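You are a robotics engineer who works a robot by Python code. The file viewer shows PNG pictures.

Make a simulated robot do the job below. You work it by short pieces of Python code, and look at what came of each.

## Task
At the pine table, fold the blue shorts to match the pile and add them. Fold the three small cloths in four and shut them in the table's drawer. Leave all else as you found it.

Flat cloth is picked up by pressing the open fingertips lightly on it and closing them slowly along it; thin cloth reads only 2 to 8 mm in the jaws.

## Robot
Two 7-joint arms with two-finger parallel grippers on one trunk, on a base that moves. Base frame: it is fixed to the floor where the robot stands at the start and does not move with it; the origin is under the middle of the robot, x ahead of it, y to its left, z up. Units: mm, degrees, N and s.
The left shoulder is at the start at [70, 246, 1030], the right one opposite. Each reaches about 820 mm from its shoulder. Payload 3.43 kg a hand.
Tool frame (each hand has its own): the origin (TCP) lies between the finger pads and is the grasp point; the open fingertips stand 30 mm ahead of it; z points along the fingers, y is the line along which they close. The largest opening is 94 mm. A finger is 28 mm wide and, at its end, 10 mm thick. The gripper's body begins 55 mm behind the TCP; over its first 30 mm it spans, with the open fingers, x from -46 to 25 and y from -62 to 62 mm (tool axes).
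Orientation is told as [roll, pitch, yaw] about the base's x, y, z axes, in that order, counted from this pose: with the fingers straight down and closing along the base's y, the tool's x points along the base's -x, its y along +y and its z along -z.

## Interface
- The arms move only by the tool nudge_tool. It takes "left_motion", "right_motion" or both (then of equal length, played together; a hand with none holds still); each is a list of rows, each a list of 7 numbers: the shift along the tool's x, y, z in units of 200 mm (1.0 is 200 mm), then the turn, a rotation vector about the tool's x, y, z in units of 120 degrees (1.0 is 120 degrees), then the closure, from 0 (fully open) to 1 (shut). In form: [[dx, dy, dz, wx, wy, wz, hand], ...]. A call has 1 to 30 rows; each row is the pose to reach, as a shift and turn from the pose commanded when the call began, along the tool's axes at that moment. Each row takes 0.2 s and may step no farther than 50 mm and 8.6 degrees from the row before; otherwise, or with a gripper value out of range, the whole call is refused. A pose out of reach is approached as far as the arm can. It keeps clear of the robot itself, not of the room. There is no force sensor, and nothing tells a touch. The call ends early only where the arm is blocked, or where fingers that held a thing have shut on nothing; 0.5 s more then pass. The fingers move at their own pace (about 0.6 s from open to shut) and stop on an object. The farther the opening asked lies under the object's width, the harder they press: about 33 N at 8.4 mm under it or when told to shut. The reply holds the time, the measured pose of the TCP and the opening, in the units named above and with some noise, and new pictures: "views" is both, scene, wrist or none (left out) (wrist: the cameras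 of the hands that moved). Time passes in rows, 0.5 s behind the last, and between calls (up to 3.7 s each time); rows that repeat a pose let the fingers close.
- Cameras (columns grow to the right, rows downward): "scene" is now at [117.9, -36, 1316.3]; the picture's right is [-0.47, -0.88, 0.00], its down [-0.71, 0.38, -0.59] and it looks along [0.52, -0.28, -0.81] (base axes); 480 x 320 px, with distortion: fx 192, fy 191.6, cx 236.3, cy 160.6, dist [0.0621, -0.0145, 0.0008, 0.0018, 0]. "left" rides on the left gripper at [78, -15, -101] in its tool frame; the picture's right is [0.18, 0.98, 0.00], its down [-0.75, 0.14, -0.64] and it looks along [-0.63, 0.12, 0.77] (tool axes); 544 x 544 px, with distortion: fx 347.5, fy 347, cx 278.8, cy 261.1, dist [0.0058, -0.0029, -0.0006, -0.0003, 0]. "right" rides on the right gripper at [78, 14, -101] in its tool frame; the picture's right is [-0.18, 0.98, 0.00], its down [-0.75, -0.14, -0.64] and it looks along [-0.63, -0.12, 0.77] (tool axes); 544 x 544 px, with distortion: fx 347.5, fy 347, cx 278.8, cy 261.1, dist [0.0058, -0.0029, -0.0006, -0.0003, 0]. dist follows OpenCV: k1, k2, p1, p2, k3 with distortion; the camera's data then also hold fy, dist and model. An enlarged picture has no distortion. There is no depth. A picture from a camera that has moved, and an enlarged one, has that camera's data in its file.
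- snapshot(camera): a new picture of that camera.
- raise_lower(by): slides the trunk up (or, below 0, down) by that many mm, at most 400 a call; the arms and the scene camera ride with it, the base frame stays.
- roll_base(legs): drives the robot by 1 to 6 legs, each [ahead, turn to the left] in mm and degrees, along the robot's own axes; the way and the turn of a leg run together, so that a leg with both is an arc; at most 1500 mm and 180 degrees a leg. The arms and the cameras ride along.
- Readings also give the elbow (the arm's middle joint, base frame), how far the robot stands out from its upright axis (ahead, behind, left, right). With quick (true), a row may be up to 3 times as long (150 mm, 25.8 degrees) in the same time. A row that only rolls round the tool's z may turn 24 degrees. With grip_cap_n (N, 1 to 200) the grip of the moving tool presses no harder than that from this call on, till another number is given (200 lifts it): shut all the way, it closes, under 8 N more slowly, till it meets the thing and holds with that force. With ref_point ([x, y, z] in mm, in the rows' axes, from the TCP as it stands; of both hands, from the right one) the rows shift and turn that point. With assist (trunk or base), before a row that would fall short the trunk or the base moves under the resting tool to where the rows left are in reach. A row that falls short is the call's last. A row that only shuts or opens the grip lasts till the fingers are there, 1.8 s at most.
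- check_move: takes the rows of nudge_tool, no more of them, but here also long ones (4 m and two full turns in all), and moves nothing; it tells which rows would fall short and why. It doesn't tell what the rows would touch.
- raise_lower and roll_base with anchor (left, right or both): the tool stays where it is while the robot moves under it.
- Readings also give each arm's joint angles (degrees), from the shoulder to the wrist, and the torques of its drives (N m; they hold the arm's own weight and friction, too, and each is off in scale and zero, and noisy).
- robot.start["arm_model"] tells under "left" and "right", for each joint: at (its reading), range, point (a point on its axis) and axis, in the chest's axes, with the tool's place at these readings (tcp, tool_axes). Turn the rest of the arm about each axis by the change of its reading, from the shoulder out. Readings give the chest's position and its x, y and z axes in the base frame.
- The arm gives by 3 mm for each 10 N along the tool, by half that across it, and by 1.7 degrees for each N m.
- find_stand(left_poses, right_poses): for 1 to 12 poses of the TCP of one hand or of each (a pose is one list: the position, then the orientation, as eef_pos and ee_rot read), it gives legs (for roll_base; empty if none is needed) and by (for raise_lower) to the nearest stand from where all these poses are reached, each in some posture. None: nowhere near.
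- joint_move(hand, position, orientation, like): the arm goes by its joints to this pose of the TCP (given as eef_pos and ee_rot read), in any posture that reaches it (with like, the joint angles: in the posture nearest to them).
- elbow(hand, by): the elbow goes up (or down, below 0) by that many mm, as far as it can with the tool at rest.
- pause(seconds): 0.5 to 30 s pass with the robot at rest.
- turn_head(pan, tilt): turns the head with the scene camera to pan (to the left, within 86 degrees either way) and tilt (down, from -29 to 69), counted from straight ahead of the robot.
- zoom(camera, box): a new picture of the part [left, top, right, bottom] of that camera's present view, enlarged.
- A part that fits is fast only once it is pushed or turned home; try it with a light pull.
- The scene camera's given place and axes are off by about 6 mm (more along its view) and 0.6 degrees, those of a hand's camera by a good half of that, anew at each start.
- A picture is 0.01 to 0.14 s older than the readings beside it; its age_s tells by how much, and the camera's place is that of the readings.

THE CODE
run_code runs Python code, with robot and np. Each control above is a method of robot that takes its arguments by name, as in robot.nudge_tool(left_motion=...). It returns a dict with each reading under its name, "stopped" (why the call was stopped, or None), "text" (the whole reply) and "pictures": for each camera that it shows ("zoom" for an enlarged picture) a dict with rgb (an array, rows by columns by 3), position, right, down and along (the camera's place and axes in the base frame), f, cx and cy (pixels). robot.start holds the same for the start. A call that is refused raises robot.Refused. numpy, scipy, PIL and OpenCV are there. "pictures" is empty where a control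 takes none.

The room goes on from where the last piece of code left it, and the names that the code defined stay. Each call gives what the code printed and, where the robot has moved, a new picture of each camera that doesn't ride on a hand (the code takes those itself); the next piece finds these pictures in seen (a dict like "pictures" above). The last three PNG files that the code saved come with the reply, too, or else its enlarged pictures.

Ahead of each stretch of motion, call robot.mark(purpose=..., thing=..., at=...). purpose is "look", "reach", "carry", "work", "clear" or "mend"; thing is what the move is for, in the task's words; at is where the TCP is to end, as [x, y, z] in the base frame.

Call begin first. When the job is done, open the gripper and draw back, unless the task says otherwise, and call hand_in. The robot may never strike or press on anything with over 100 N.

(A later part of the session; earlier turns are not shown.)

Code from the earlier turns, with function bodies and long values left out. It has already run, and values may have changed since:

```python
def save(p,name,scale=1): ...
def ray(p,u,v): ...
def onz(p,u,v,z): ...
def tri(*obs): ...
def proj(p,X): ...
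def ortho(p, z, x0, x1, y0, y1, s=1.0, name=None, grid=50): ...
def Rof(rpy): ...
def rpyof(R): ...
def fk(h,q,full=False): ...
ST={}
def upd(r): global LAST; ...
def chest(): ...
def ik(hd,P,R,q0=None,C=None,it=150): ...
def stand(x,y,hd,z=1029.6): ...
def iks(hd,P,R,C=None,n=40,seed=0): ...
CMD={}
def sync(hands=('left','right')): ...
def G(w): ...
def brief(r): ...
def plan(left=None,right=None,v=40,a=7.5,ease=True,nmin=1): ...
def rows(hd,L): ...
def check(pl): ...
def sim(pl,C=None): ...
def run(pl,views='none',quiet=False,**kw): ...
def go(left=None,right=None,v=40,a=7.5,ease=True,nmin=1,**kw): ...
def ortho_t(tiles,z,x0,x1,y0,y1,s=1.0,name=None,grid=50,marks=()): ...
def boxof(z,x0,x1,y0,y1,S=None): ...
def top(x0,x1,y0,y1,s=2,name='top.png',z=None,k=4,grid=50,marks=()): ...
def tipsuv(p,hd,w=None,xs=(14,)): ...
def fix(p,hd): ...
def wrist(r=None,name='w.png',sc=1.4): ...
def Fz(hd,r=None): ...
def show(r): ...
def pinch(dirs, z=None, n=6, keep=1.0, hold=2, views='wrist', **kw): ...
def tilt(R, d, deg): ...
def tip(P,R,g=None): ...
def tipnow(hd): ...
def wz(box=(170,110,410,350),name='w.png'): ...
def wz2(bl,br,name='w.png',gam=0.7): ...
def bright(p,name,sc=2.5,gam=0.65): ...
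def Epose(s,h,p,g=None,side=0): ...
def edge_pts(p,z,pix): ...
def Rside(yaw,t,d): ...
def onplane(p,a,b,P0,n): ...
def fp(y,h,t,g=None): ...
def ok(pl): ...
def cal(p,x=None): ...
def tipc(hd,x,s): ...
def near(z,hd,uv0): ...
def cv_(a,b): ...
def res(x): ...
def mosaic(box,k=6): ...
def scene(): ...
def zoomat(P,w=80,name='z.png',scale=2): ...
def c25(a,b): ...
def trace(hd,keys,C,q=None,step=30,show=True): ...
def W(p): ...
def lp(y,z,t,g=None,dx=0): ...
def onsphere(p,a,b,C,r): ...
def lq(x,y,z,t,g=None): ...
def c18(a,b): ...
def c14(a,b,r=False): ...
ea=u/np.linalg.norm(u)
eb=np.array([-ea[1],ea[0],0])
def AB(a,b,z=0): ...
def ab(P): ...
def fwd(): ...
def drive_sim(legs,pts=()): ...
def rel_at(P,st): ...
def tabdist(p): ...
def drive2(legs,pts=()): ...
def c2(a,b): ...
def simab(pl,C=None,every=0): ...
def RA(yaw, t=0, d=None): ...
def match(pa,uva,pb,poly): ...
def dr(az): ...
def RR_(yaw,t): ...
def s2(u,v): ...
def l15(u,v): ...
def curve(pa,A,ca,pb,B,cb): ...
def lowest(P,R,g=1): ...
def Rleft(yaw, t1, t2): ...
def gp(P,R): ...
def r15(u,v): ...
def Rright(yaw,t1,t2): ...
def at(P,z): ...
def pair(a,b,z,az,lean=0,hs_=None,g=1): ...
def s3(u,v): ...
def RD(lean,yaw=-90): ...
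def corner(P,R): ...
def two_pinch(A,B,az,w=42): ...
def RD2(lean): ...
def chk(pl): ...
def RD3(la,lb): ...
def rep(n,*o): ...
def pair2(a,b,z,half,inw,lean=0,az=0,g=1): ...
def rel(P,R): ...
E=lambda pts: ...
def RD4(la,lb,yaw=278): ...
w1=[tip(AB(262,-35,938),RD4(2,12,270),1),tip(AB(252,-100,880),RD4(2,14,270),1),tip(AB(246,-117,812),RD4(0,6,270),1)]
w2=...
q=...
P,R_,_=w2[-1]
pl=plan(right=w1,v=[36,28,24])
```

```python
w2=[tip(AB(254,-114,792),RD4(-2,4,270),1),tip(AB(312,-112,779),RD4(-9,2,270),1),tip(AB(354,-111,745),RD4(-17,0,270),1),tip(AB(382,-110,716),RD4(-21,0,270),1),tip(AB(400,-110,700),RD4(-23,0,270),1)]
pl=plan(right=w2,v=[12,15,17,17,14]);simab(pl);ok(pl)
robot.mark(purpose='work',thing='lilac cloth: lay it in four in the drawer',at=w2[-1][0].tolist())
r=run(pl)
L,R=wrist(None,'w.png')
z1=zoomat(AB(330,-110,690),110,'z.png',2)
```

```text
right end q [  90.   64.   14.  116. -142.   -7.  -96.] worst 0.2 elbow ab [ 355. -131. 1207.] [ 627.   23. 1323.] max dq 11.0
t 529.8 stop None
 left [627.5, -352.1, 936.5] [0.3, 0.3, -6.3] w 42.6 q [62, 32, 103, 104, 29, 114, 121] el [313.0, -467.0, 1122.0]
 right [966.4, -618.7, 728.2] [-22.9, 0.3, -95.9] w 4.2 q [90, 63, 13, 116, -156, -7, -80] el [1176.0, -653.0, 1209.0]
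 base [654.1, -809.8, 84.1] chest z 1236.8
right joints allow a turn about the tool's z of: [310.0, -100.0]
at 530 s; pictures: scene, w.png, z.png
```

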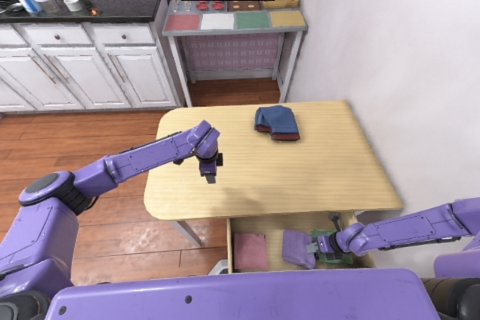

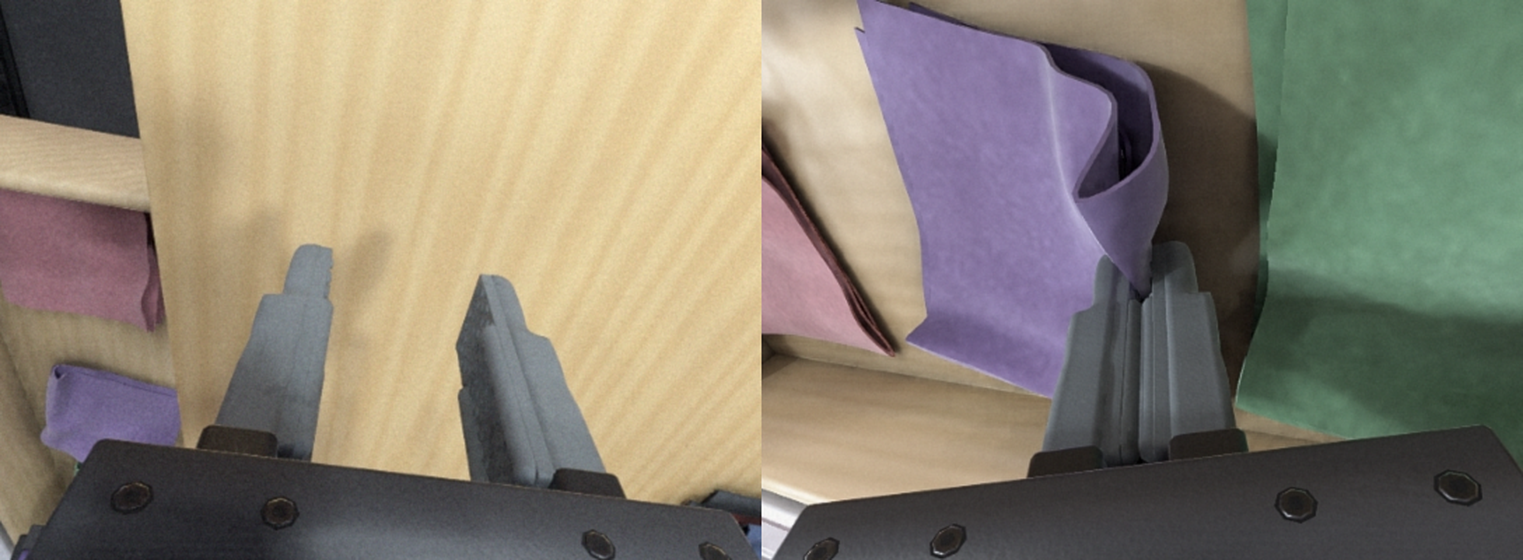

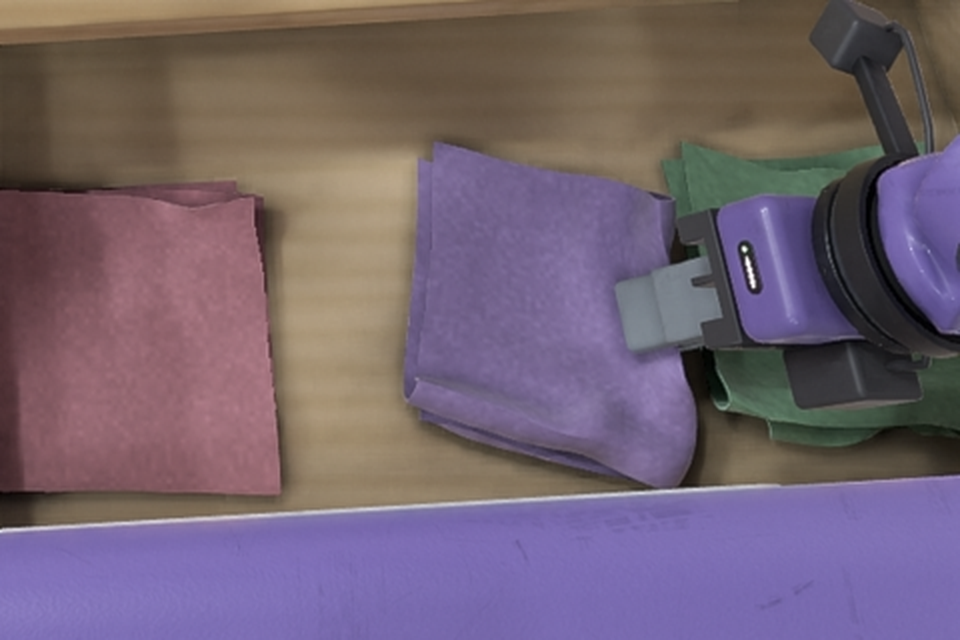

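```python
print(ab(tipnow('right')), ab(tipnow('left')))
print(CMD)
print({k:v for k,v in ST.items() if k not in ('text','pictures')})
L,R_=wrist(None,'w.png')
```

```text
[ 398.35309644 -109.52218935  700.56481665] [ 45.08271066 120.41480721 906.50082246]
{'left': (array([ 627.23570763, -352.33058921,  935.        ]), array([[-0.99457754,  0.10399765,  0.        ],
       [ 0.10399765,  0.99457754,  0.        ],
       [ 0.        ,  0.        , -1.        ]]), 0.5531914893617021), 'right': (array([ 968.04964755, -619.22164399,  727.6151456 ]), array([[ 0.10399765,  0.91551346, -0.38861241],
       [ 0.99457754, -0.09573034,  0.04063512],
       [ 0.        , -0.39073113, -0.92050485]]), 1.0)}
{'stopped': None, 'time_s': 529.8, 'left_eef_pos': [627.5, -352.1, 936.5], 'left_ee_rot': [0.3, 0.3, -6.3], 'left_gripper_width': 42.6, 'left_joint angles': [62.3, 32.5, 102.6, 104.5, 29.0, 113.8, 121.0], 'left_joint torques': [13.68, 0.09, 6.63, 0.73, -0.01, 0.09, -0.28], 'left_elbow': [313.0, -467.0, 1122.0], 'right_eef_pos': [966.4, -618.7, 728.2], 'right_ee_rot': [-22.9, 0.3, -95.9], 'right_gripper_width': 4.2, 'right_joint angles': [90.4, 62.8, 13.1, 115.8, -156.4, -6.8, -80.3], 'right_joint torques': [6.24, -0.52, 2.47, 1.73, -0.05, 0.28, -0.08], 'right_elbow': [1176.0, -653.0, 1209.0], 'trunk travel left (down, up)': [-816.0, 24.0], 'robot x, y, heading': [654.1, -809.8, 84.1], 'stands out': [510.0, 270.0, 440.0, 580.0], 'chest position': [656.5, -807.9, 1236.8], 'chest axes': [[0.1045, 0.9945, -0.0001], [-0.9945, 0.1045, 0.0], [0.0, 0.0001, 1.0]], 'head pan, tilt': [-3.1, 58.0], 'cut short': 'leg 3', "left joints allow a turn about the tool's z of": [310.0, -110.0], "right joints allow a turn about the tool's z of": [310.0, -100.0], 'right hand out of reach, approached as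 far as the arm can': 'row 4 (row 4: the arm is stretched; short by 5.0 mm and 0.0 degrees)', 'left hand out of reach, approached as far as the arm can': 'row 9 (row 9: joint 2 at its end (1 is at the shoulder); short by 12.0 mm and 3.0 degrees)', 'stopped in leg 2': "the robot was blocked (the scanner: something stands in the base's way); the commanded pose is now the measured one", 'stopped in leg 1': "the robot was blocked (the scanner: something stands in the base's way); the commanded pose is now the measured one"}
at 530 s; pictures: w.png
```

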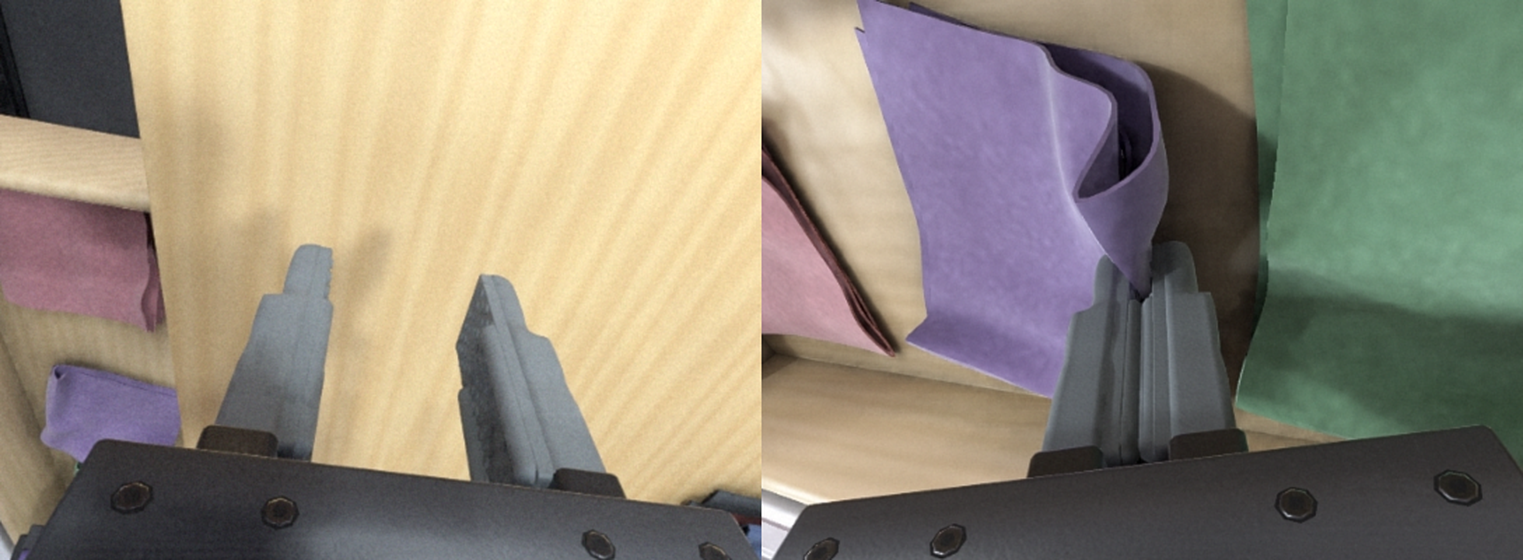

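```python
S=scene()
Zm=zoomat(AB(340,-110,690),70,'z.png',2)
pl=plan(right=[tip(AB(400,-110,702),RD3(-23,0),G(18)),
 tip(AB(402,-110,707),RD3(-23,0),G(32)),
 tip(AB(408,-110,718),RD3(-21,0),G(42)),
 tip(AB(417,-110,732),RD3(-17,0),G(42)),
 tip(AB(424,-110,768),RD3(-9,0),G(42))],v=[5,5,12,18,25])
simab(pl);chk(pl)
```

```text
right end q [ 120.   65.   -7.  133. -134.  -31.  -88.] worst 0.1 elbow ab [ 626. -142. 1210.] [ 633. -129. 1271.] max dq 10.0
6 every row is in reach
at 530 s; pictures: scene, z.png
```

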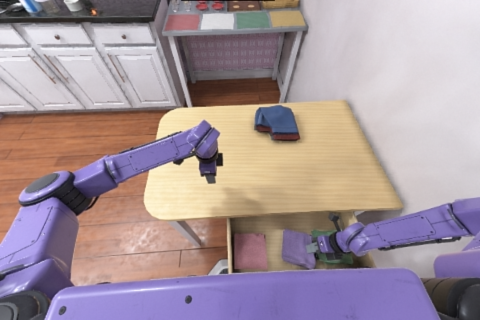

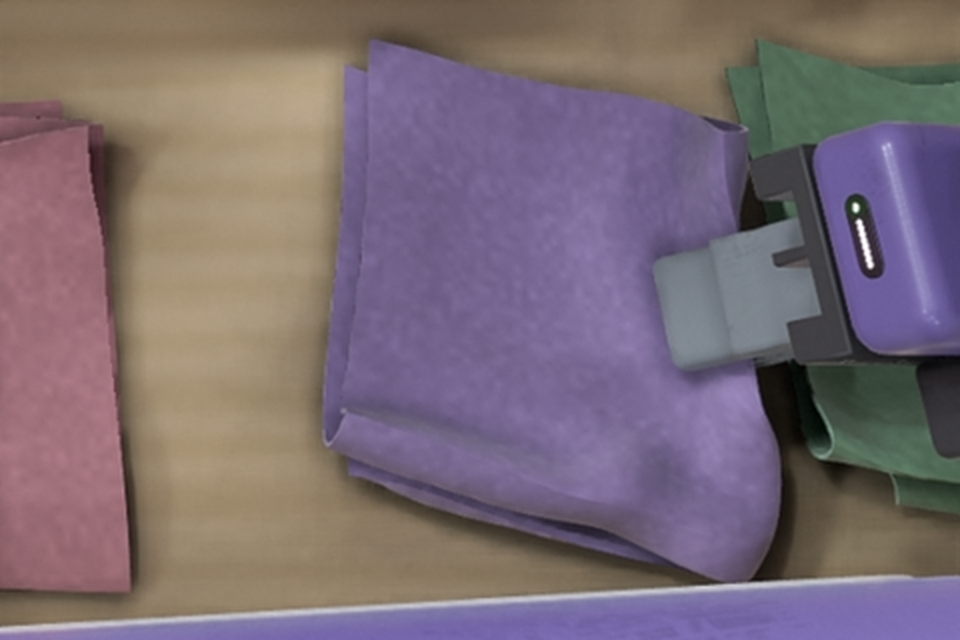

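```python
robot.mark(purpose='clear',thing='lilac small cloth',at=[float(x) for x in pl['right'][-1][0]])
r=run(pl,views='wrist')
L,R_=wrist(r,'w.png')
Zm=zoomat(AB(340,-110,690),70,'z.png',2)
```

```text
t 531.6 stop None
 left [627.6, -352.0, 936.3] [0.3, 0.3, -6.3] w 42.6 q [62, 32, 103, 104, 29, 114, 121] el [313.0, -467.0, 1122.0]
 right [984.2, -620.8, 797.7] [-9.0, 0.0, -96.1] w 41.1 q [119, 63, -7, 133, -136, -30, -84] el [1179.0, -664.0, 1275.0]
 base [654.1, -809.8, 84.1] chest z 1236.5
right joints allow a turn about the tool's z of: [280.0, -120.0]
at 532 s; pictures: scene, w.png, z.png
```

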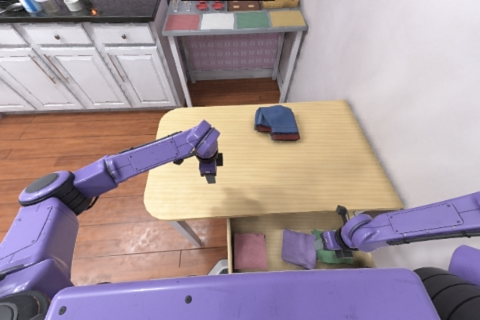

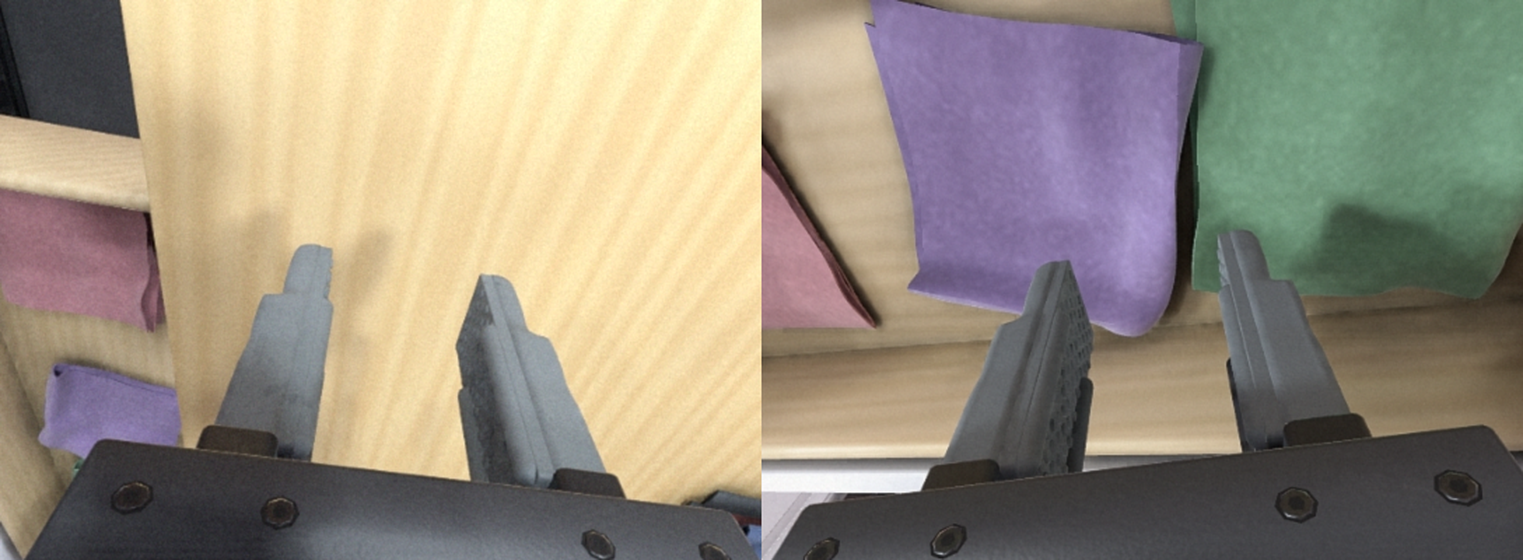

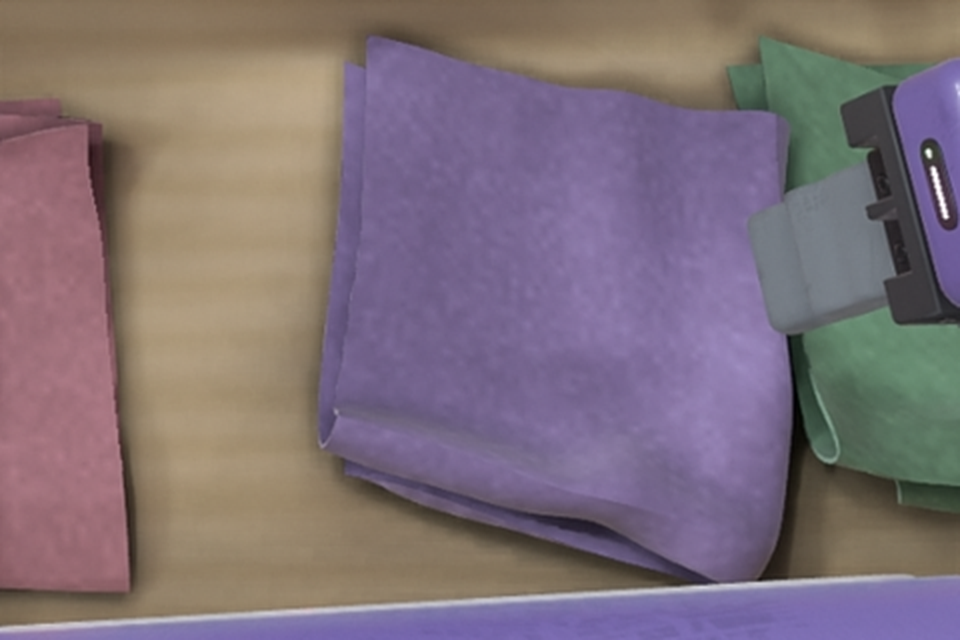

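```python
zz=robot.zoom(camera='right',box=[40,0,340,270])['pictures']['zoom']
from PIL import Image
print(zz['rgb'].shape)
Image.fromarray(np.array(zz['rgb'],np.uint8)).resize((int(zz['rgb'].shape[1]*2),int(zz['rgb'].shape[0]*2)),Image.LANCZOS).save('wz.png')
```

```text
(544, 544, 3)
at 532 s; pictures: wz.png
```

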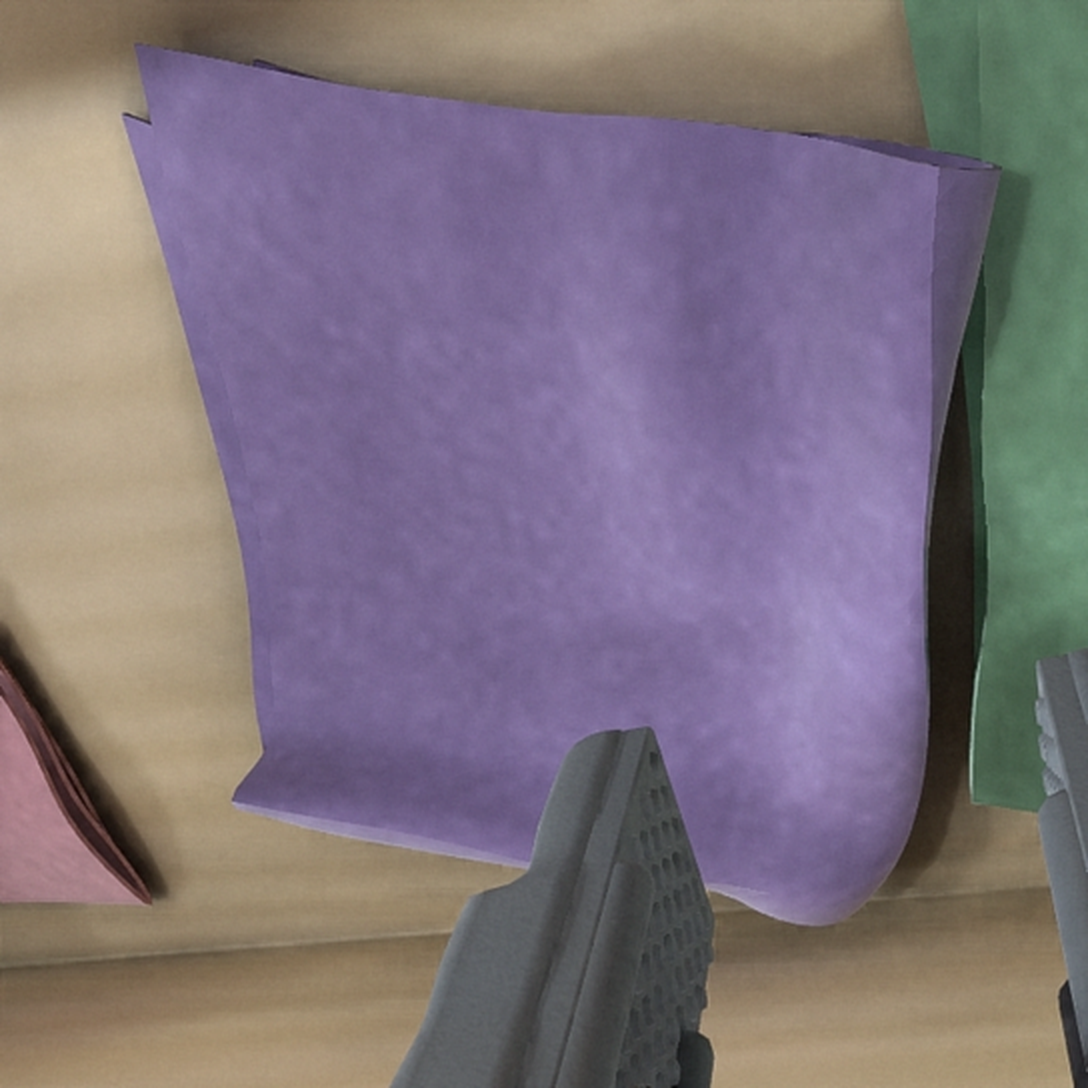

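```python
zf=fix(zz,'right')
for n,s_,w_ in [('farleft',(370,38),(137,45)),('farleft2',(346,64),(124,114)),('farright',(787,117),(1000,168)),('lip',(337,410),(233,800)),('nearright',(740,570),(820,915))]:
    x,e=tri((Zm,*s2(*s_)),(zf,*s2(*w_)));print(n,ab(x).round(),e)
for n,s_ in [('low nearleft',(346,472)),('lipouter',(325,445)),('nr',(740,582)),('right edge',(790,380)),('green fl',(728,68)),('pink r',(130,590)),('pink r2',(103,125))]:
    print(n,ab(onz(Zm,*s2(*s_),688)).round())
```

```text
farleft [322. -27. 691.] [3.7, 3.7]
farleft2 [314. -34. 689.] [3.6, 3.6]
farright [440. -59. 692.] [0.9, 0.9]
lip [ 289. -131.  715.] [1.4, 1.4]
nearright [ 392. -175.  703.] [1.5, 1.5]
low nearleft [ 295. -145.  688.]
lipouter [ 290. -138.  688.]
nr [ 397. -178.  688.]
right edge [ 424. -129.  688.]
green fl [428. -44. 688.]
pink r [ 231. -171.  688.]
pink r2 [240. -51. 688.]
at 532 s; pictures: none, as the robot has not moved
```

```python
Rs=RA(253)
pl=plan(right=[tip(AB(372,-110,735),RA(260),G(42)),
 tip(AB(343,-111,699),Rs,G(42)),
 tip(AB(336,-124,692.5),Rs,G(42)),
 tip(AB(326,-147,690.5),Rs,G(42)),
 tip(AB(325,-149,687),Rs,G(42))],v=[35,25,12,10,4])
simab(pl);chk(pl)
def bodypts(P,R,g):
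    w=94*(1-g)/2
    pts={'tip':[(x,y,30) for x in(-14,14) for y in(-w-10,w+10)],
         'body':[(x,y,z) for x in(-46,25) for y in(-62,62) for z in(-55,-85)],'cam':[(x,y,z) for x in(60,108) for y in(-35,35) for z in(-85,-130)]}
    return {k:np.array([ab(P+np.array(p)@R.T) for p in v]) for k,v in pts.items()}
for P,R,g in pl['right']:
    d=bodypts(P,R,g);print({k:(v.min(0).round().tolist(),v.max(0).round().tolist()) for k,v in d.items()})
```

```text
right end q [  68.   45.   36.  123. -139.  -61.  -34.] worst 0.3 elbow ab [ 559. -131. 1133.] [ 628.  -64. 1251.] max dq 17.0
10 every row is in reach
{'tip': ([376.0, -125.0, 756.0], [439.0, -94.0, 763.0]), 'body': ([354.0, -159.0, 837.0], [484.0, -82.0, 881.0]), 'cam': ([389.0, -52.0, 870.0], [466.0, -1.0, 923.0])}
{'tip': ([348.0, -128.0, 742.0], [414.0, -92.0, 744.0]), 'body': ([317.0, -164.0, 826.0], [450.0, -77.0, 860.0]), 'cam': ([359.0, -55.0, 856.0], [436.0, 2.0, 904.0])}
{'tip': ([328.0, -130.0, 724.0], [395.0, -90.0, 724.0]), 'body': ([291.0, -168.0, 809.0], [428.0, -73.0, 839.0]), 'cam': ([340.0, -59.0, 839.0], [418.0, 3.0, 884.0])}
{'tip': ([313.0, -133.0, 703.0], [380.0, -89.0, 703.0]), 'body': ([275.0, -172.0, 788.0], [413.0, -70.0, 818.0]), 'cam': ([329.0, -62.0, 818.0], [410.0, 3.0, 863.0])}
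{'tip': ([305.0, -138.0, 695.0], [373.0, -93.0, 695.0]), 'body': ([266.0, -177.0, 780.0], [406.0, -73.0, 810.0]), 'cam': ([323.0, -68.0, 810.0], [404.0, -2.0, 855.0])}
{'tip': ([301.0, -148.0, 692.0], [369.0, -104.0, 692.0]), 'body': ([262.0, -188.0, 777.0], [402.0, -84.0, 807.0]), 'cam': ([319.0, -79.0, 807.0], [400.0, -12.0, 852.0])}
{'tip': ([297.0, -159.0, 692.0], [364.0, -114.0, 692.0]), 'body': ([258.0, -199.0, 777.0], [397.0, -94.0, 807.0]), 'cam': ([315.0, -89.0, 807.0], [395.0, -23.0, 852.0])}
{'tip': ([293.0, -168.0, 691.0], [361.0, -123.0, 691.0]), 'body': ([254.0, -207.0, 776.0], [393.0, -103.0, 806.0]), 'cam': ([311.0, -98.0, 806.0], [392.0, -32.0, 851.0])}
{'tip': ([292.0, -171.0, 689.0], [359.0, -126.0, 689.0]), 'body': ([253.0, -211.0, 774.0], [392.0, -106.0, 804.0]), 'cam': ([309.0, -101.0, 804.0], [390.0, -35.0, 849.0])}
{'tip': ([291.0, -171.0, 687.0], [359.0, -127.0, 687.0]), 'body': ([252.0, -211.0, 772.0], [392.0, -107.0, 802.0]), 'cam': ([309.0, -102.0, 802.0], [390.0, -35.0, 847.0])}
at 532 s; pictures: scene
```

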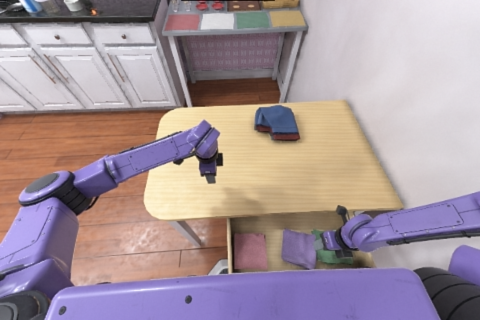

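```python
pl=plan(right=[tip(AB(372,-110,735),RA(263),G(42)),
 tip(AB(341,-112,699),RD4(0,0,258),G(42)),
 tip(AB(335,-125,693),RD4(0,2,258),G(42)),
 tip(AB(326,-146,692),RD4(0,7,258),G(42)),
 tip(AB(325,-148,688.5),RD4(0,7,258),G(42))],v=[35,25,12,10,4])
simab(pl);ok(pl)
for P,R,g in pl['right'][3:]:
    d=bodypts(P,R,g);print({k:(v.min(0).round().tolist(),v.max(0).round().tolist()) for k,v in d.items()})
d=bodypts(*pl['right'][-1])
assert d['body'][:,1].min()>-200
robot.mark(purpose='work',thing='lilac small cloth',at=[float(x) for x in pl['right'][-1][0]])
r=run(pl,views='wrist')
print(ab(tipnow('right')), np.array(r['right_eef_pos'])-CMD['right'][0])
L,R_=wrist(r,'w.png')
Zm=zoomat(AB(340,-110,690),70,'z.png',2)
```

```text
right end q [  74.   43.   33.  121. -129.  -52.  -49.] worst 0.2 elbow ab [ 552. -130. 1149.] [ 628.  -52. 1253.] max dq 16.0
{'tip': ([315.0, -131.0, 708.0], [381.0, -92.0, 708.0]), 'body': ([279.0, -168.0, 793.0], [414.0, -76.0, 823.0]), 'cam': ([325.0, -59.0, 823.0], [402.0, 1.0, 868.0])}
{'tip': ([306.0, -133.0, 697.0], [372.0, -93.0, 697.0]), 'body': ([269.0, -171.0, 782.0], [405.0, -75.0, 812.0]), 'cam': ([318.0, -61.0, 811.0], [396.0, 1.0, 857.0])}
{'tip': ([302.0, -144.0, 693.0], [369.0, -104.0, 694.0]), 'body': ([266.0, -179.0, 777.0], [402.0, -83.0, 810.0]), 'cam': ([314.0, -69.0, 804.0], [393.0, -6.0, 851.0])}
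{'tip': ([297.0, -155.0, 692.0], [364.0, -115.0, 693.0]), 'body': ([262.0, -187.0, 776.0], [398.0, -90.0, 810.0]), 'cam': ([311.0, -76.0, 800.0], [390.0, -11.0, 848.0])}
{'tip': ([294.0, -164.0, 691.0], [360.0, -124.0, 694.0]), 'body': ([259.0, -193.0, 774.0], [395.0, -95.0, 812.0]), 'cam': ([308.0, -81.0, 795.0], [387.0, -15.0, 845.0])}
{'tip': ([292.0, -168.0, 689.0], [358.0, -127.0, 692.0]), 'body': ([257.0, -195.0, 772.0], [394.0, -97.0, 810.0]), 'cam': ([306.0, -83.0, 791.0], [386.0, -16.0, 842.0])}
{'tip': ([292.0, -168.0, 687.0], [358.0, -128.0, 690.0]), 'body': ([257.0, -195.0, 770.0], [394.0, -97.0, 808.0]), 'cam': ([306.0, -83.0, 789.0], [386.0, -17.0, 840.0])}
t 533.9 stop None
 left [627.5, -352.1, 936.5] [0.3, 0.3, -6.3] w 42.6 q [62, 32, 103, 104, 29, 114, 121] el [313.0, -467.0, 1122.0]
 right [877.6, -643.2, 720.7] [-0.3, -6.6, -108.1] w 41.1 q [74, 42, 33, 122, -129, -52, -48] el [1113.0, -575.0, 1151.0]
 base [654.1, -809.8, 84.1] chest z 1236.5
right joints allow a turn about the tool's z of: [240.0, -180.0]
[ 323.37828862 -146.59295283  690.89922554] [-1.37398388  1.31897165  2.42361545]
at 534 s; pictures: scene, w.png, z.png
```

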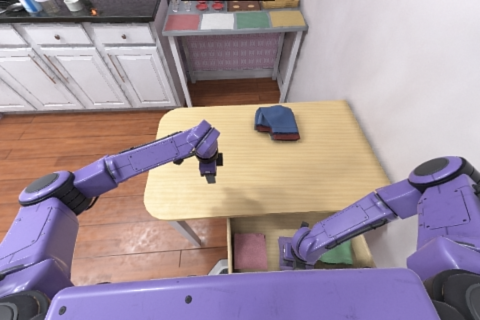

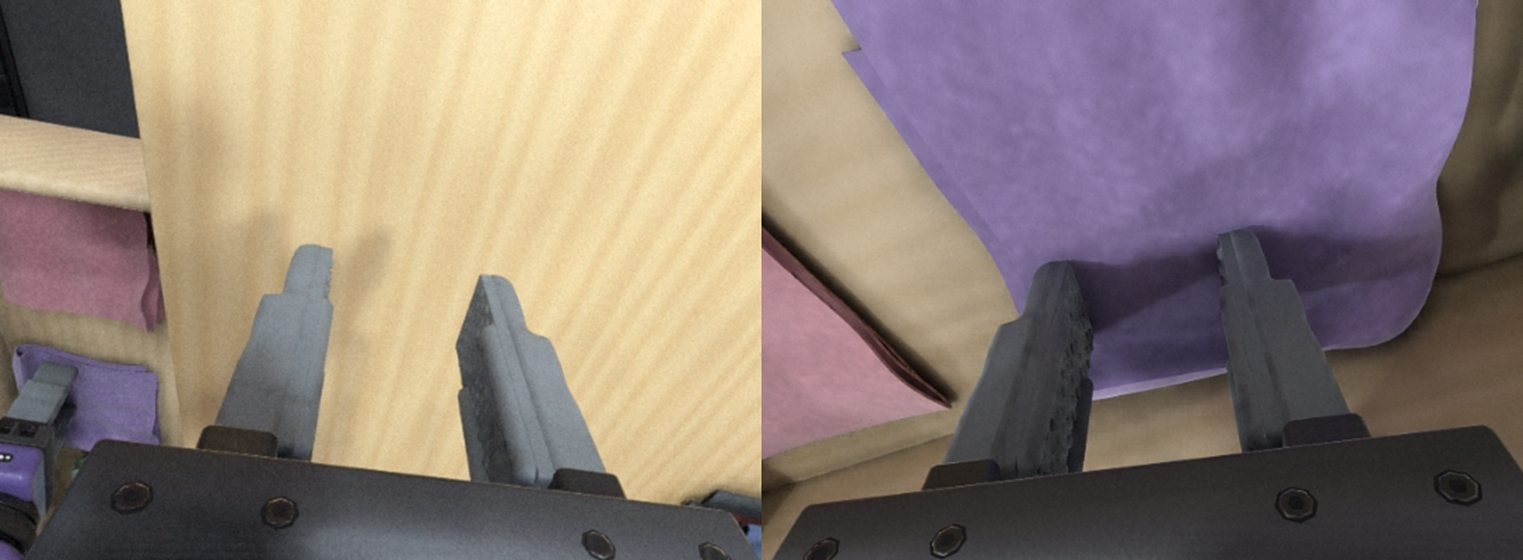

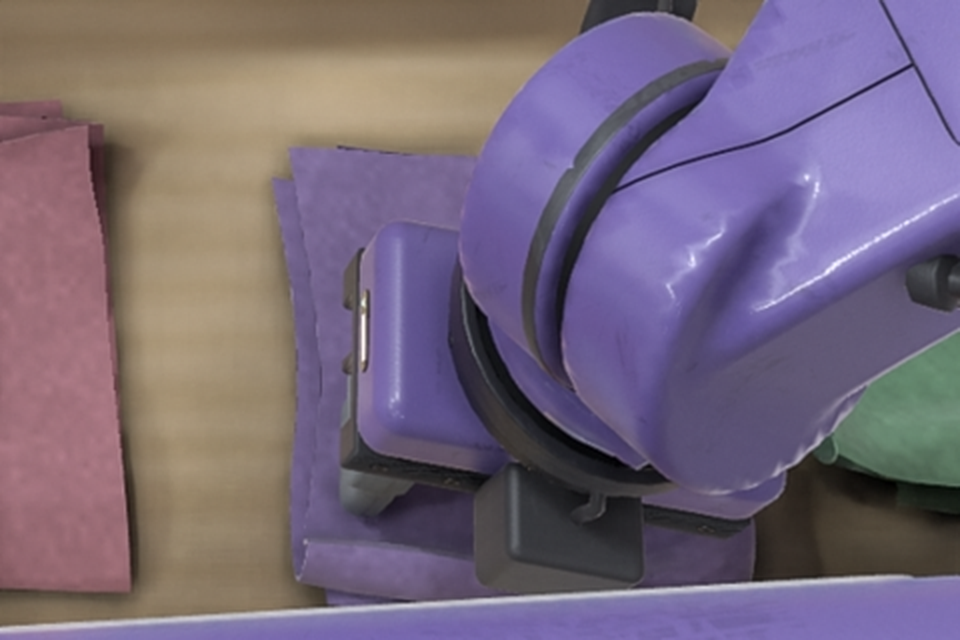

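```python
zl=fix(robot.zoom(camera='left',box=[0,230,100,330])['pictures']['zoom'],'left')
bright(zl,'wl.png',2,0.8)
Zm=zoomat(AB(300,-160,700),33,'z.png',2)
```

```text
at 534 s; pictures: wl.png, z.png
```

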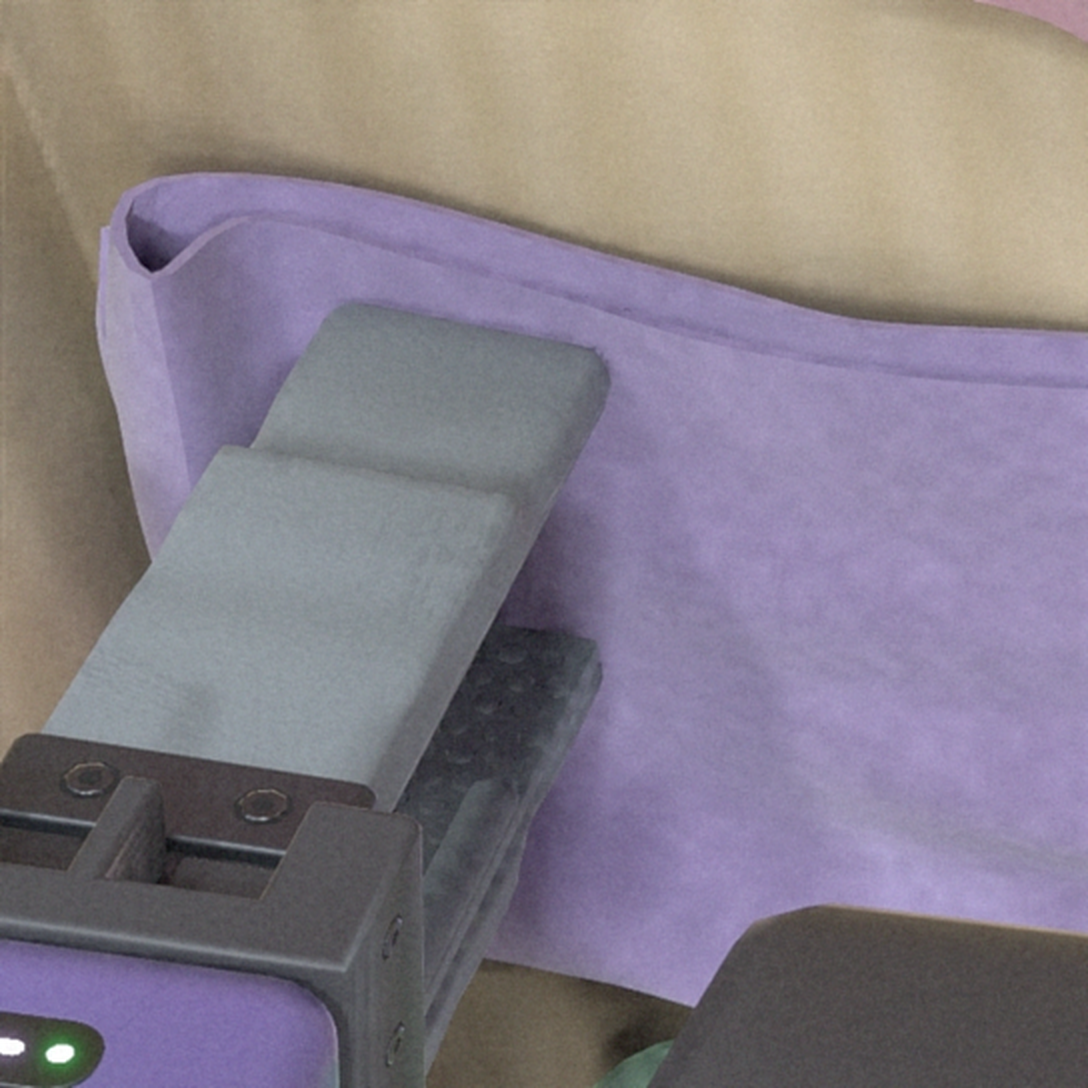

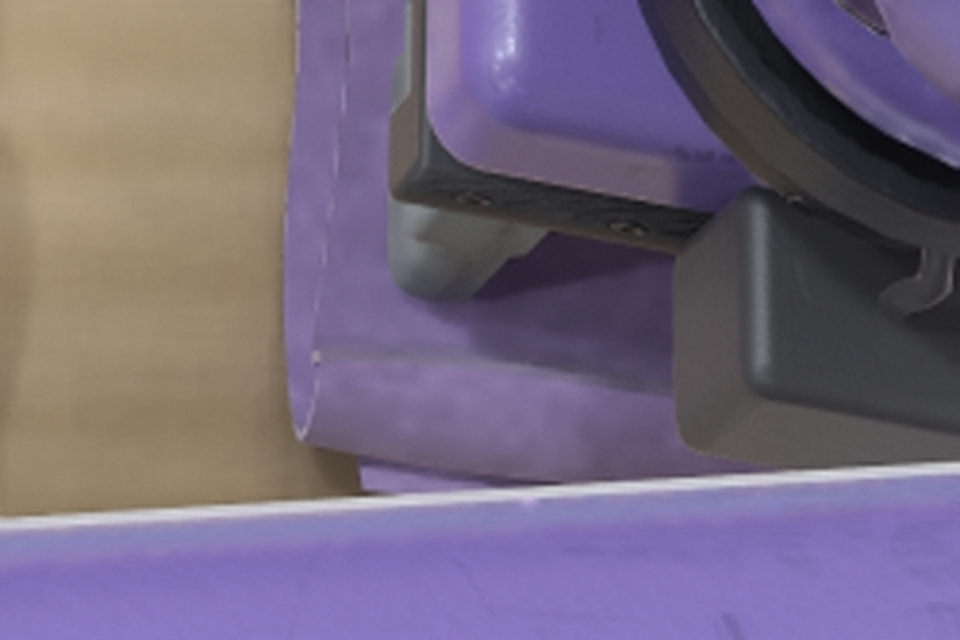

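```python
print([ (j['range']) for j in robot.start['arm_model']['right']['joints']] if 'joints' in robot.start['arm_model']['right'] else robot.start['arm_model']['right'])
def RH(yaw,la,lb): return tilt(tilt(RA(yaw),eb,lb),ea,la)   # fingers lean lb toward +b, la toward +a
bar=AB(330,-261,724)
Rg=RH(180,0,58)
w1=[tip(AB(324,-134,688.5),RD4(0,1,258),G(42)),
    tip(AB(325,-133,705),RH(257,0,0),G(42)),
    tip(AB(365,-140,765),RH(245,-14,8),G(40)),
    tip(AB(410,-175,808),RH(228,-24,25),G(36))]
w2=[tip(AB(405,-245,818),RH(205,-20,42),G(34)),
    tip(AB(365,-300,785),RH(188,-8,54),G(32)),
    (bar-75*Rg[:,2],Rg,G(30))]
pl=plan(right=w1+w2,v=[8,12,35,40,40,40,30])
def trace(pl,hd='right'):
    q=np.array(ST[hd+'_joint angles'])
    for P,R,g in pl[hd]:
        q,e,pts=ik(hd,P,R,q,None,it=40)
        d=bodypts(P,R,g)
        print(ab(P+30*R[:,2]).round(),q.round(),round(e,1),'el',ab(pts[3]).round(),'low',{k:int(v[:,2].min()) for k,v in d.items()})
trace(pl);chk(pl)
```

```text
{'at': [155.63, -13.76, -40.8, 113.94, 48.93, -68.91, -33.32], 'range': [[-66.0, 170.0], [-23.0, 147.0], [-147.0, 147.0], [2.0, 144.0], [-164.0, 164.0], [-164.0, 164.0], [-172.0, 172.0]], 'point': [[69.8, -177.0, 0.1], [69.8, -246.2, 0.1], [104.6, -225.5, 77.0], [208.2, -196.1, 251.2], [284.4, -269.7, 218.1], [404.2, -423.6, 101.0], [404.1, -424.1, 46.0]], 'axis': [[0.0, -1.0, 0.0001], [0.911, 0.0, -0.4124], [0.4006, 0.2379, 0.8848], [0.521, 0.7353, -0.4336], [0.5264, -0.6766, -0.5149], [-0.4717, -0.7306, -0.4936], [-0.0009, -0.0084, -1.0]], 'slides': [False, False, False, False, False, False, False], 'tcp': [404.0, -425.2, -89.0], 'tool_axes': [[-1.0, -0.006, 0.001], [-0.006, 0.9999, -0.0084], [-0.0009, -0.0084, -1.0]]}
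[ 324. -141.  688.] [  73.   42.   33.  122. -131.  -54.  -46.] 0.2 el [ 551.  -52. 1149.] low {'tip': 687, 'body': 770, 'cam': 793}
[ 324. -134.  689.] [  72.   43.   34.  122. -135.  -58.  -42.] 0.0 el [ 552.  -55. 1144.] low {'tip': 688, 'body': 773, 'cam': 801}
[ 325. -133.  700.] [  73.   44.   34.  125. -135.  -60.  -40.] 0.3 el [ 558.  -58. 1150.] low {'tip': 700, 'body': 785, 'cam': 815}
[ 329. -133.  718.] [  75.   52.   33.  129. -142.  -58.  -39.] 0.0 el [ 585.  -81. 1164.] low {'tip': 716, 'body': 798, 'cam': 831}
[ 346. -135.  743.] [  78.   67.   30.  135. -150.  -52.  -45.] 0.0 el [ 628. -140. 1185.] low {'tip': 737, 'body': 814, 'cam': 851}
[ 364. -140.  764.] [  83.   84.   26.  138. -154.  -43.  -57.] 0.0 el [ 655. -223. 1205.] low {'tip': 755, 'body': 828, 'cam': 866}
[ 378. -145.  779.] [  91.  106.   18.  140. -149.  -38.  -79.] 0.0 el [ 648. -333. 1207.] low {'tip': 767, 'body': 835, 'cam': 875}
[ 394. -154.  792.] [  84.  120.   25.  141. -143.  -29.  -95.] 0.0 el [ 624. -397. 1224.] low {'tip': 779, 'body': 840, 'cam': 882}
[ 406. -164.  803.] [  76.  125.   29.  140. -142.  -17. -101.] 0.0 el [ 612. -417. 1249.] low {'tip': 787, 'body': 843, 'cam': 886}
[ 410. -177.  809.] [  73.  129.   28.  139. -141.   -6. -107.] 0.0 el [ 600. -434. 1264.] low {'tip': 792, 'body': 842, 'cam': 884}
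[ 411. -194.  812.] [  72.  135.   23.  138. -141.    2. -112.] 0.0 el [ 581. -455. 1271.] low {'tip': 795, 'body': 840, 'cam': 881}
[ 410. -214.  815.] [  71.  138.   18.  136. -140.   12. -119.] 0.0 el [ 569. -467. 1279.] low {'tip': 797, 'body': 838, 'cam': 877}
[ 407. -235.  817.] [  69.  137.   12.  134. -136.   25. -128.] 0.0 el [ 571. -464. 1282.] low {'tip': 797, 'body': 834, 'cam': 871}
[ 400. -260.  815.] [  72.  136.    2.  129. -137.   38. -134.] 0.0 el [ 569. -468. 1272.] low {'tip': 794, 'body': 825, 'cam': 862}
[ 380. -290.  798.] [  83.  136.  -14.  120. -139.   54. -143.] 0.0 el [ 562. -477. 1234.] low {'tip': 777, 'body': 801, 'cam': 839}
[ 359. -300.  779.] [  95.  138.  -27.  113. -139.   65. -149.] 0.0 el [ 550. -483. 1191.] low {'tip': 757, 'body': 776, 'cam': 814}
[ 339. -301.  759.] [ 105.  141.  -36.  106. -138.   71. -154.] 0.0 el [ 537. -482. 1154.] low {'tip': 737, 'body': 753, 'cam': 791}
[ 330. -299.  748.] [ 110.  142.  -41.  103. -138.   75. -157.] 0.0 el [ 530. -480. 1134.] low {'tip': 726, 'body': 740, 'cam': 779}
18 every row is in reach
at 534 s; pictures: scene
```

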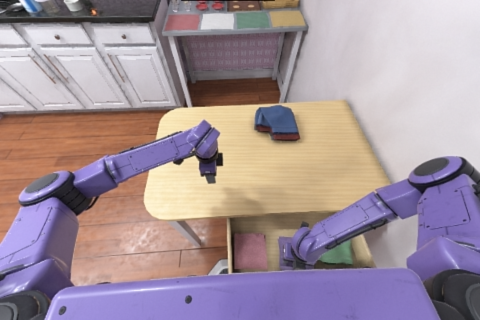

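```python
w1=[tip(AB(324,-134,688.5),RD4(0,1,258),G(42)),
    tip(AB(325,-133,706),RH(257,0,0),G(42)),
    tip(AB(334,-108,765),RH(245,0,-3),G(38)),
    tip(AB(345,-65,822),RH(222,0,-3),G(32))]
pl=plan(right=w1,v=[8,14,38,40])
def trace(pl,hd='right',C=None,q=None):
    q=np.array(ST[hd+'_joint angles']) if q is None else q
    for P,R,g in pl[hd]:
        q,e,pts=ik(hd,P,R,q,C,it=40)
        d=bodypts(P,R,g)
        print(ab(P+30*R[:,2]).round(),q.round(),round(e,1),'el',ab(pts[3]).round(),'low',{k:int(v[:,2].min()) for k,v in d.items()},'camb',int(d['cam'][:,1].max()))
    return q
q=trace(pl);chk(pl)
drive2([[-300,0]])
c,A=chest();C2=(c-300*eb,A)
save=CMD['right'];P,R,g=pl['right'][-1];CMD['right']=(P-300*eb,R,g)
pl2=plan(right=[(bar-85*Rg[:,2]+[0,0,8],RH(184,0,52),G(30)),(bar-50*Rg[:,2],Rg,G(30)),(bar-15*Rg[:,2],Rg,G(30)),(bar-15*Rg[:,2]+250*eb,Rg,1)],v=40)
CMD['right']=save
print();trace(pl2,C=C2,q=q)
```

```text
[ 324. -142.  688.] [  73.   42.   33.  122. -131.  -53.  -46.] 0.2 el [ 551.  -52. 1149.] low {'tip': 687, 'body': 770, 'cam': 793} camb -15
[ 324. -134.  689.] [  72.   43.   34.  122. -135.  -58.  -42.] 0.0 el [ 552.  -55. 1144.] low {'tip': 688, 'body': 773, 'cam': 801} camb -18
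[ 325. -133.  700.] [  73.   44.   34.  125. -135.  -60.  -40.] 0.2 el [ 558.  -58. 1150.] low {'tip': 699, 'body': 784, 'cam': 814} camb -19
[ 327. -128.  725.] [  78.   48.   34.  129. -131.  -61.  -40.] 0.0 el [ 570.  -63. 1168.] low {'tip': 724, 'body': 808, 'cam': 837} camb -11
[ 333. -111.  760.] [  86.   52.   34.  133. -121.  -62.  -41.] 0.1 el [ 587.  -72. 1198.] low {'tip': 758, 'body': 842, 'cam': 869} camb 9
[337. -97. 783.] [  91.   56.   34.  136. -115.  -64.  -39.] 0.0 el [ 598.  -83. 1214.] low {'tip': 781, 'body': 865, 'cam': 891} camb 21
[341. -84. 802.] [  95.   59.   35.  137. -109.  -65.  -36.] 0.0 el [ 606.  -94. 1227.] low {'tip': 801, 'body': 884, 'cam': 911} camb 31
[344. -71. 817.] [  98.   61.   35.  138. -105.  -67.  -33.] 0.0 el [ 612. -102. 1235.] low {'tip': 815, 'body': 898, 'cam': 926} camb 38
[345. -65. 822.] [  99.   61.   36.  137. -103.  -67.  -31.] 0.2 el [ 613. -104. 1237.] low {'tip': 820, 'body': 903, 'cam': 931} camb 41
9 every row is in reach
[-300, 0] end [ 120. -632.] 90 leg 450 column 427 island [545] max a 0

[ 343. -364.  822.] [  98.   63.   36.  139. -108.  -67.  -27.] 0.0 el [ 618. -411. 1234.] low {'tip': 821, 'body': 905, 'cam': 934} camb -267
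[ 339. -360.  820.] [  95.   66.   35.  141. -121.  -66.  -18.] 0.3 el [ 625. -424. 1225.] low {'tip': 816, 'body': 895, 'cam': 931} camb -280
[ 335. -356.  816.] [  91.   68.   36.  142. -133.  -67.   -8.] 0.0 el [ 629. -434. 1214.] low {'tip': 809, 'body': 882, 'cam': 923} camb -294
[ 333. -351.  810.] [  85.   68.   36.  143. -146.  -68.    2.] 0.0 el [ 630. -439. 1203.] low {'tip': 800, 'body': 867, 'cam': 912} camb -309
[ 331. -345.  803.] [  79.   68.   38.  141. -158.  -71.   13.] 0.0 el [ 628. -440. 1189.] low {'tip': 791, 'body': 849, 'cam': 898} camb -323
[ 330. -338.  795.] [  77.   62.   34.  139. -164.  -76.   29.] 15.7 el [ 616. -420. 1180.] low {'tip': 780, 'body': 830, 'cam': 880} camb -336
[ 330. -330.  785.] [  89.   34.   16.  135. -164.  -90.   69.] 1.6 el [ 522. -316. 1202.] low {'tip': 768, 'body': 810, 'cam': 860} camb -349
[ 330. -322.  774.] [  86.   17.   11.  131. -155. -103.   94.] 0.0 el [ 446. -284. 1188.] low {'tip': 755, 'body': 789, 'cam': 838} camb -361
[ 330. -313.  763.] [  81.    9.   10.  125. -146. -113.  109.] 0.0 el [ 407. -281. 1164.] low {'tip': 742, 'body': 767, 'cam': 813} camb -370
[ 330. -291.  743.] [  76.    6.    9.  116. -143. -117.  117.] 0.0 el [ 393. -287. 1139.] low {'tip': 722, 'body': 738, 'cam': 779} camb -364
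[ 330. -256.  718.] [  75.    1.    6.  107. -143. -110.  119.] 0.0 el [ 368. -289. 1131.] low {'tip': 696, 'body': 710, 'cam': 749} camb -335
[ 330. -220.  716.] [  77.   -4.    3.  104. -143. -102.  119.] 0.0 el [ 345. -285. 1145.] low {'tip': 696, 'body': 708, 'cam': 747} camb -299
[ 330. -183.  716.] [  80.   -9.   -0.  100. -144.  -93.  120.] 0.0 el [ 323. -284. 1157.] low {'tip': 698, 'body': 708, 'cam': 747} camb -261
[ 330. -145.  716.] [  81.  -11.   -3.   95. -146.  -85.  118.] 0.0 el [ 314. -283. 1165.] low {'tip': 700, 'body': 708, 'cam': 747} camb -223
[ 330. -105.  716.] [  82.  -12.   -5.   89. -149.  -76.  116.] 0.0 el [ 311. -283. 1168.] low {'tip': 702, 'body': 708, 'cam': 747} camb -183
[330. -64. 716.] [  82.  -12.   -7.   82. -152.  -67.  114.] 0.0 el [ 309. -284. 1166.] low {'tip': 704, 'body': 708, 'cam': 747} camb -142
[330. -21. 716.] [  80.  -13.   -9.   73. -154.  -58.  112.] 0.0 el [ 309. -286. 1158.] low {'tip': 706, 'body': 708, 'cam': 747} camb -99
[330.   2. 716.] [  78.  -13.  -11.   67. -155.  -53.  111.] 0.0 el [ 309. -288. 1151.] low {'tip': 707, 'body': 708, 'cam': 747} camb -77
at 534 s; pictures: scene
```

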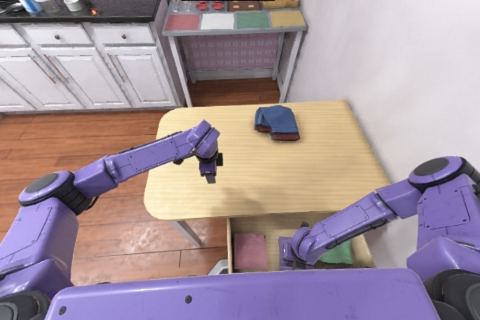

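```python
w1=[tip(AB(324,-135,688.5),RD4(0,1,258),G(42)),
    tip(AB(325,-134,706),RH(257,0,0),G(42)),
    tip(AB(352,-110,765),RH(248,-6,0),G(38)),
    tip(AB(385,-60,822),RH(230,-14,4),G(32))]
pl=plan(right=w1,v=[8,14,38,40])
q=trace(pl);ok(pl)
robot.mark(purpose='clear',thing='lilac small cloth',at=[float(x) for x in pl['right'][-1][0]])
r=run(pl,views='wrist')
L,R_=wrist(r,'w.png')
Zm=zoomat(AB(340,-110,690),170,'z.png',3)
```

```text
[ 324. -142.  688.] [  73.   42.   33.  122. -131.  -54.  -46.] 0.2 el [ 551.  -52. 1149.] low {'tip': 687, 'body': 770, 'cam': 793} camb -16
[ 324. -135.  689.] [  72.   43.   34.  122. -136.  -58.  -41.] 0.0 el [ 552.  -56. 1143.] low {'tip': 688, 'body': 773, 'cam': 801} camb -19
[ 325. -134.  700.] [  73.   44.   34.  125. -136.  -60.  -40.] 0.3 el [ 558.  -58. 1150.] low {'tip': 700, 'body': 785, 'cam': 814} camb -20
[ 330. -130.  722.] [  77.   50.   33.  129. -136.  -59.  -41.] 0.0 el [ 578.  -71. 1168.] low {'tip': 720, 'body': 804, 'cam': 834} camb -16
[ 346. -116.  753.] [  87.   59.   28.  134. -133.  -54.  -48.] 0.0 el [ 609. -102. 1202.] low {'tip': 750, 'body': 832, 'cam': 862} camb -2
[ 359. -102.  778.] [  96.   68.   24.  137. -128.  -51.  -55.] 0.2 el [ 632. -140. 1223.] low {'tip': 773, 'body': 852, 'cam': 882} camb 9
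[370. -87. 798.] [ 106.   78.   19.  138. -120.  -51.  -63.] 0.0 el [ 649. -187. 1229.] low {'tip': 792, 'body': 869, 'cam': 897} camb 20
[380. -69. 815.] [ 115.   91.   16.  138. -111.  -56.  -72.] 0.0 el [ 657. -246. 1212.] low {'tip': 808, 'body': 882, 'cam': 909} camb 31
[385. -60. 822.] [ 117.   97.   17.  138. -107.  -59.  -75.] 0.0 el [ 656. -269. 1201.] low {'tip': 814, 'body': 887, 'cam': 914} camb 36
t 536.3 stop None
 left [627.5, -351.8, 936.4] [0.3, 0.3, -6.3] w 42.6 q [62, 33, 103, 105, 29, 114, 121] el [313.0, -467.0, 1121.0]
 right [952.5, -569.0, 851.1] [-13.2, -5.9, -135.6] w 32.0 q [112, 95, 21, 138, -107, -58, -74] el [1196.0, -797.0, 1205.0]
 base [654.1, -809.8, 84.1] chest z 1236.0
right joints allow a turn about the tool's z of: [250.0, -100.0]
Traceback (most recent call last):
  File "code232", line 10, in <module>
    Zm=zoomat(AB(340,-110,690),170,'z.png',3)
  File "code55", line 26, in zoomat
    def zoomat(P,w=80,name='z.png',scale=2): return cal(_za(P,w,name,scale))
                                                        ~~~^^^^^^^^^^^^^^^^
  File "code12", line 33, in zoomat
    if name: save(p,name,scale)
             ~~~~^^^^^^^^^^^^^^
TypeError: 'tuple' object is not callable
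at 536 s; pictures: scene, w.png
```

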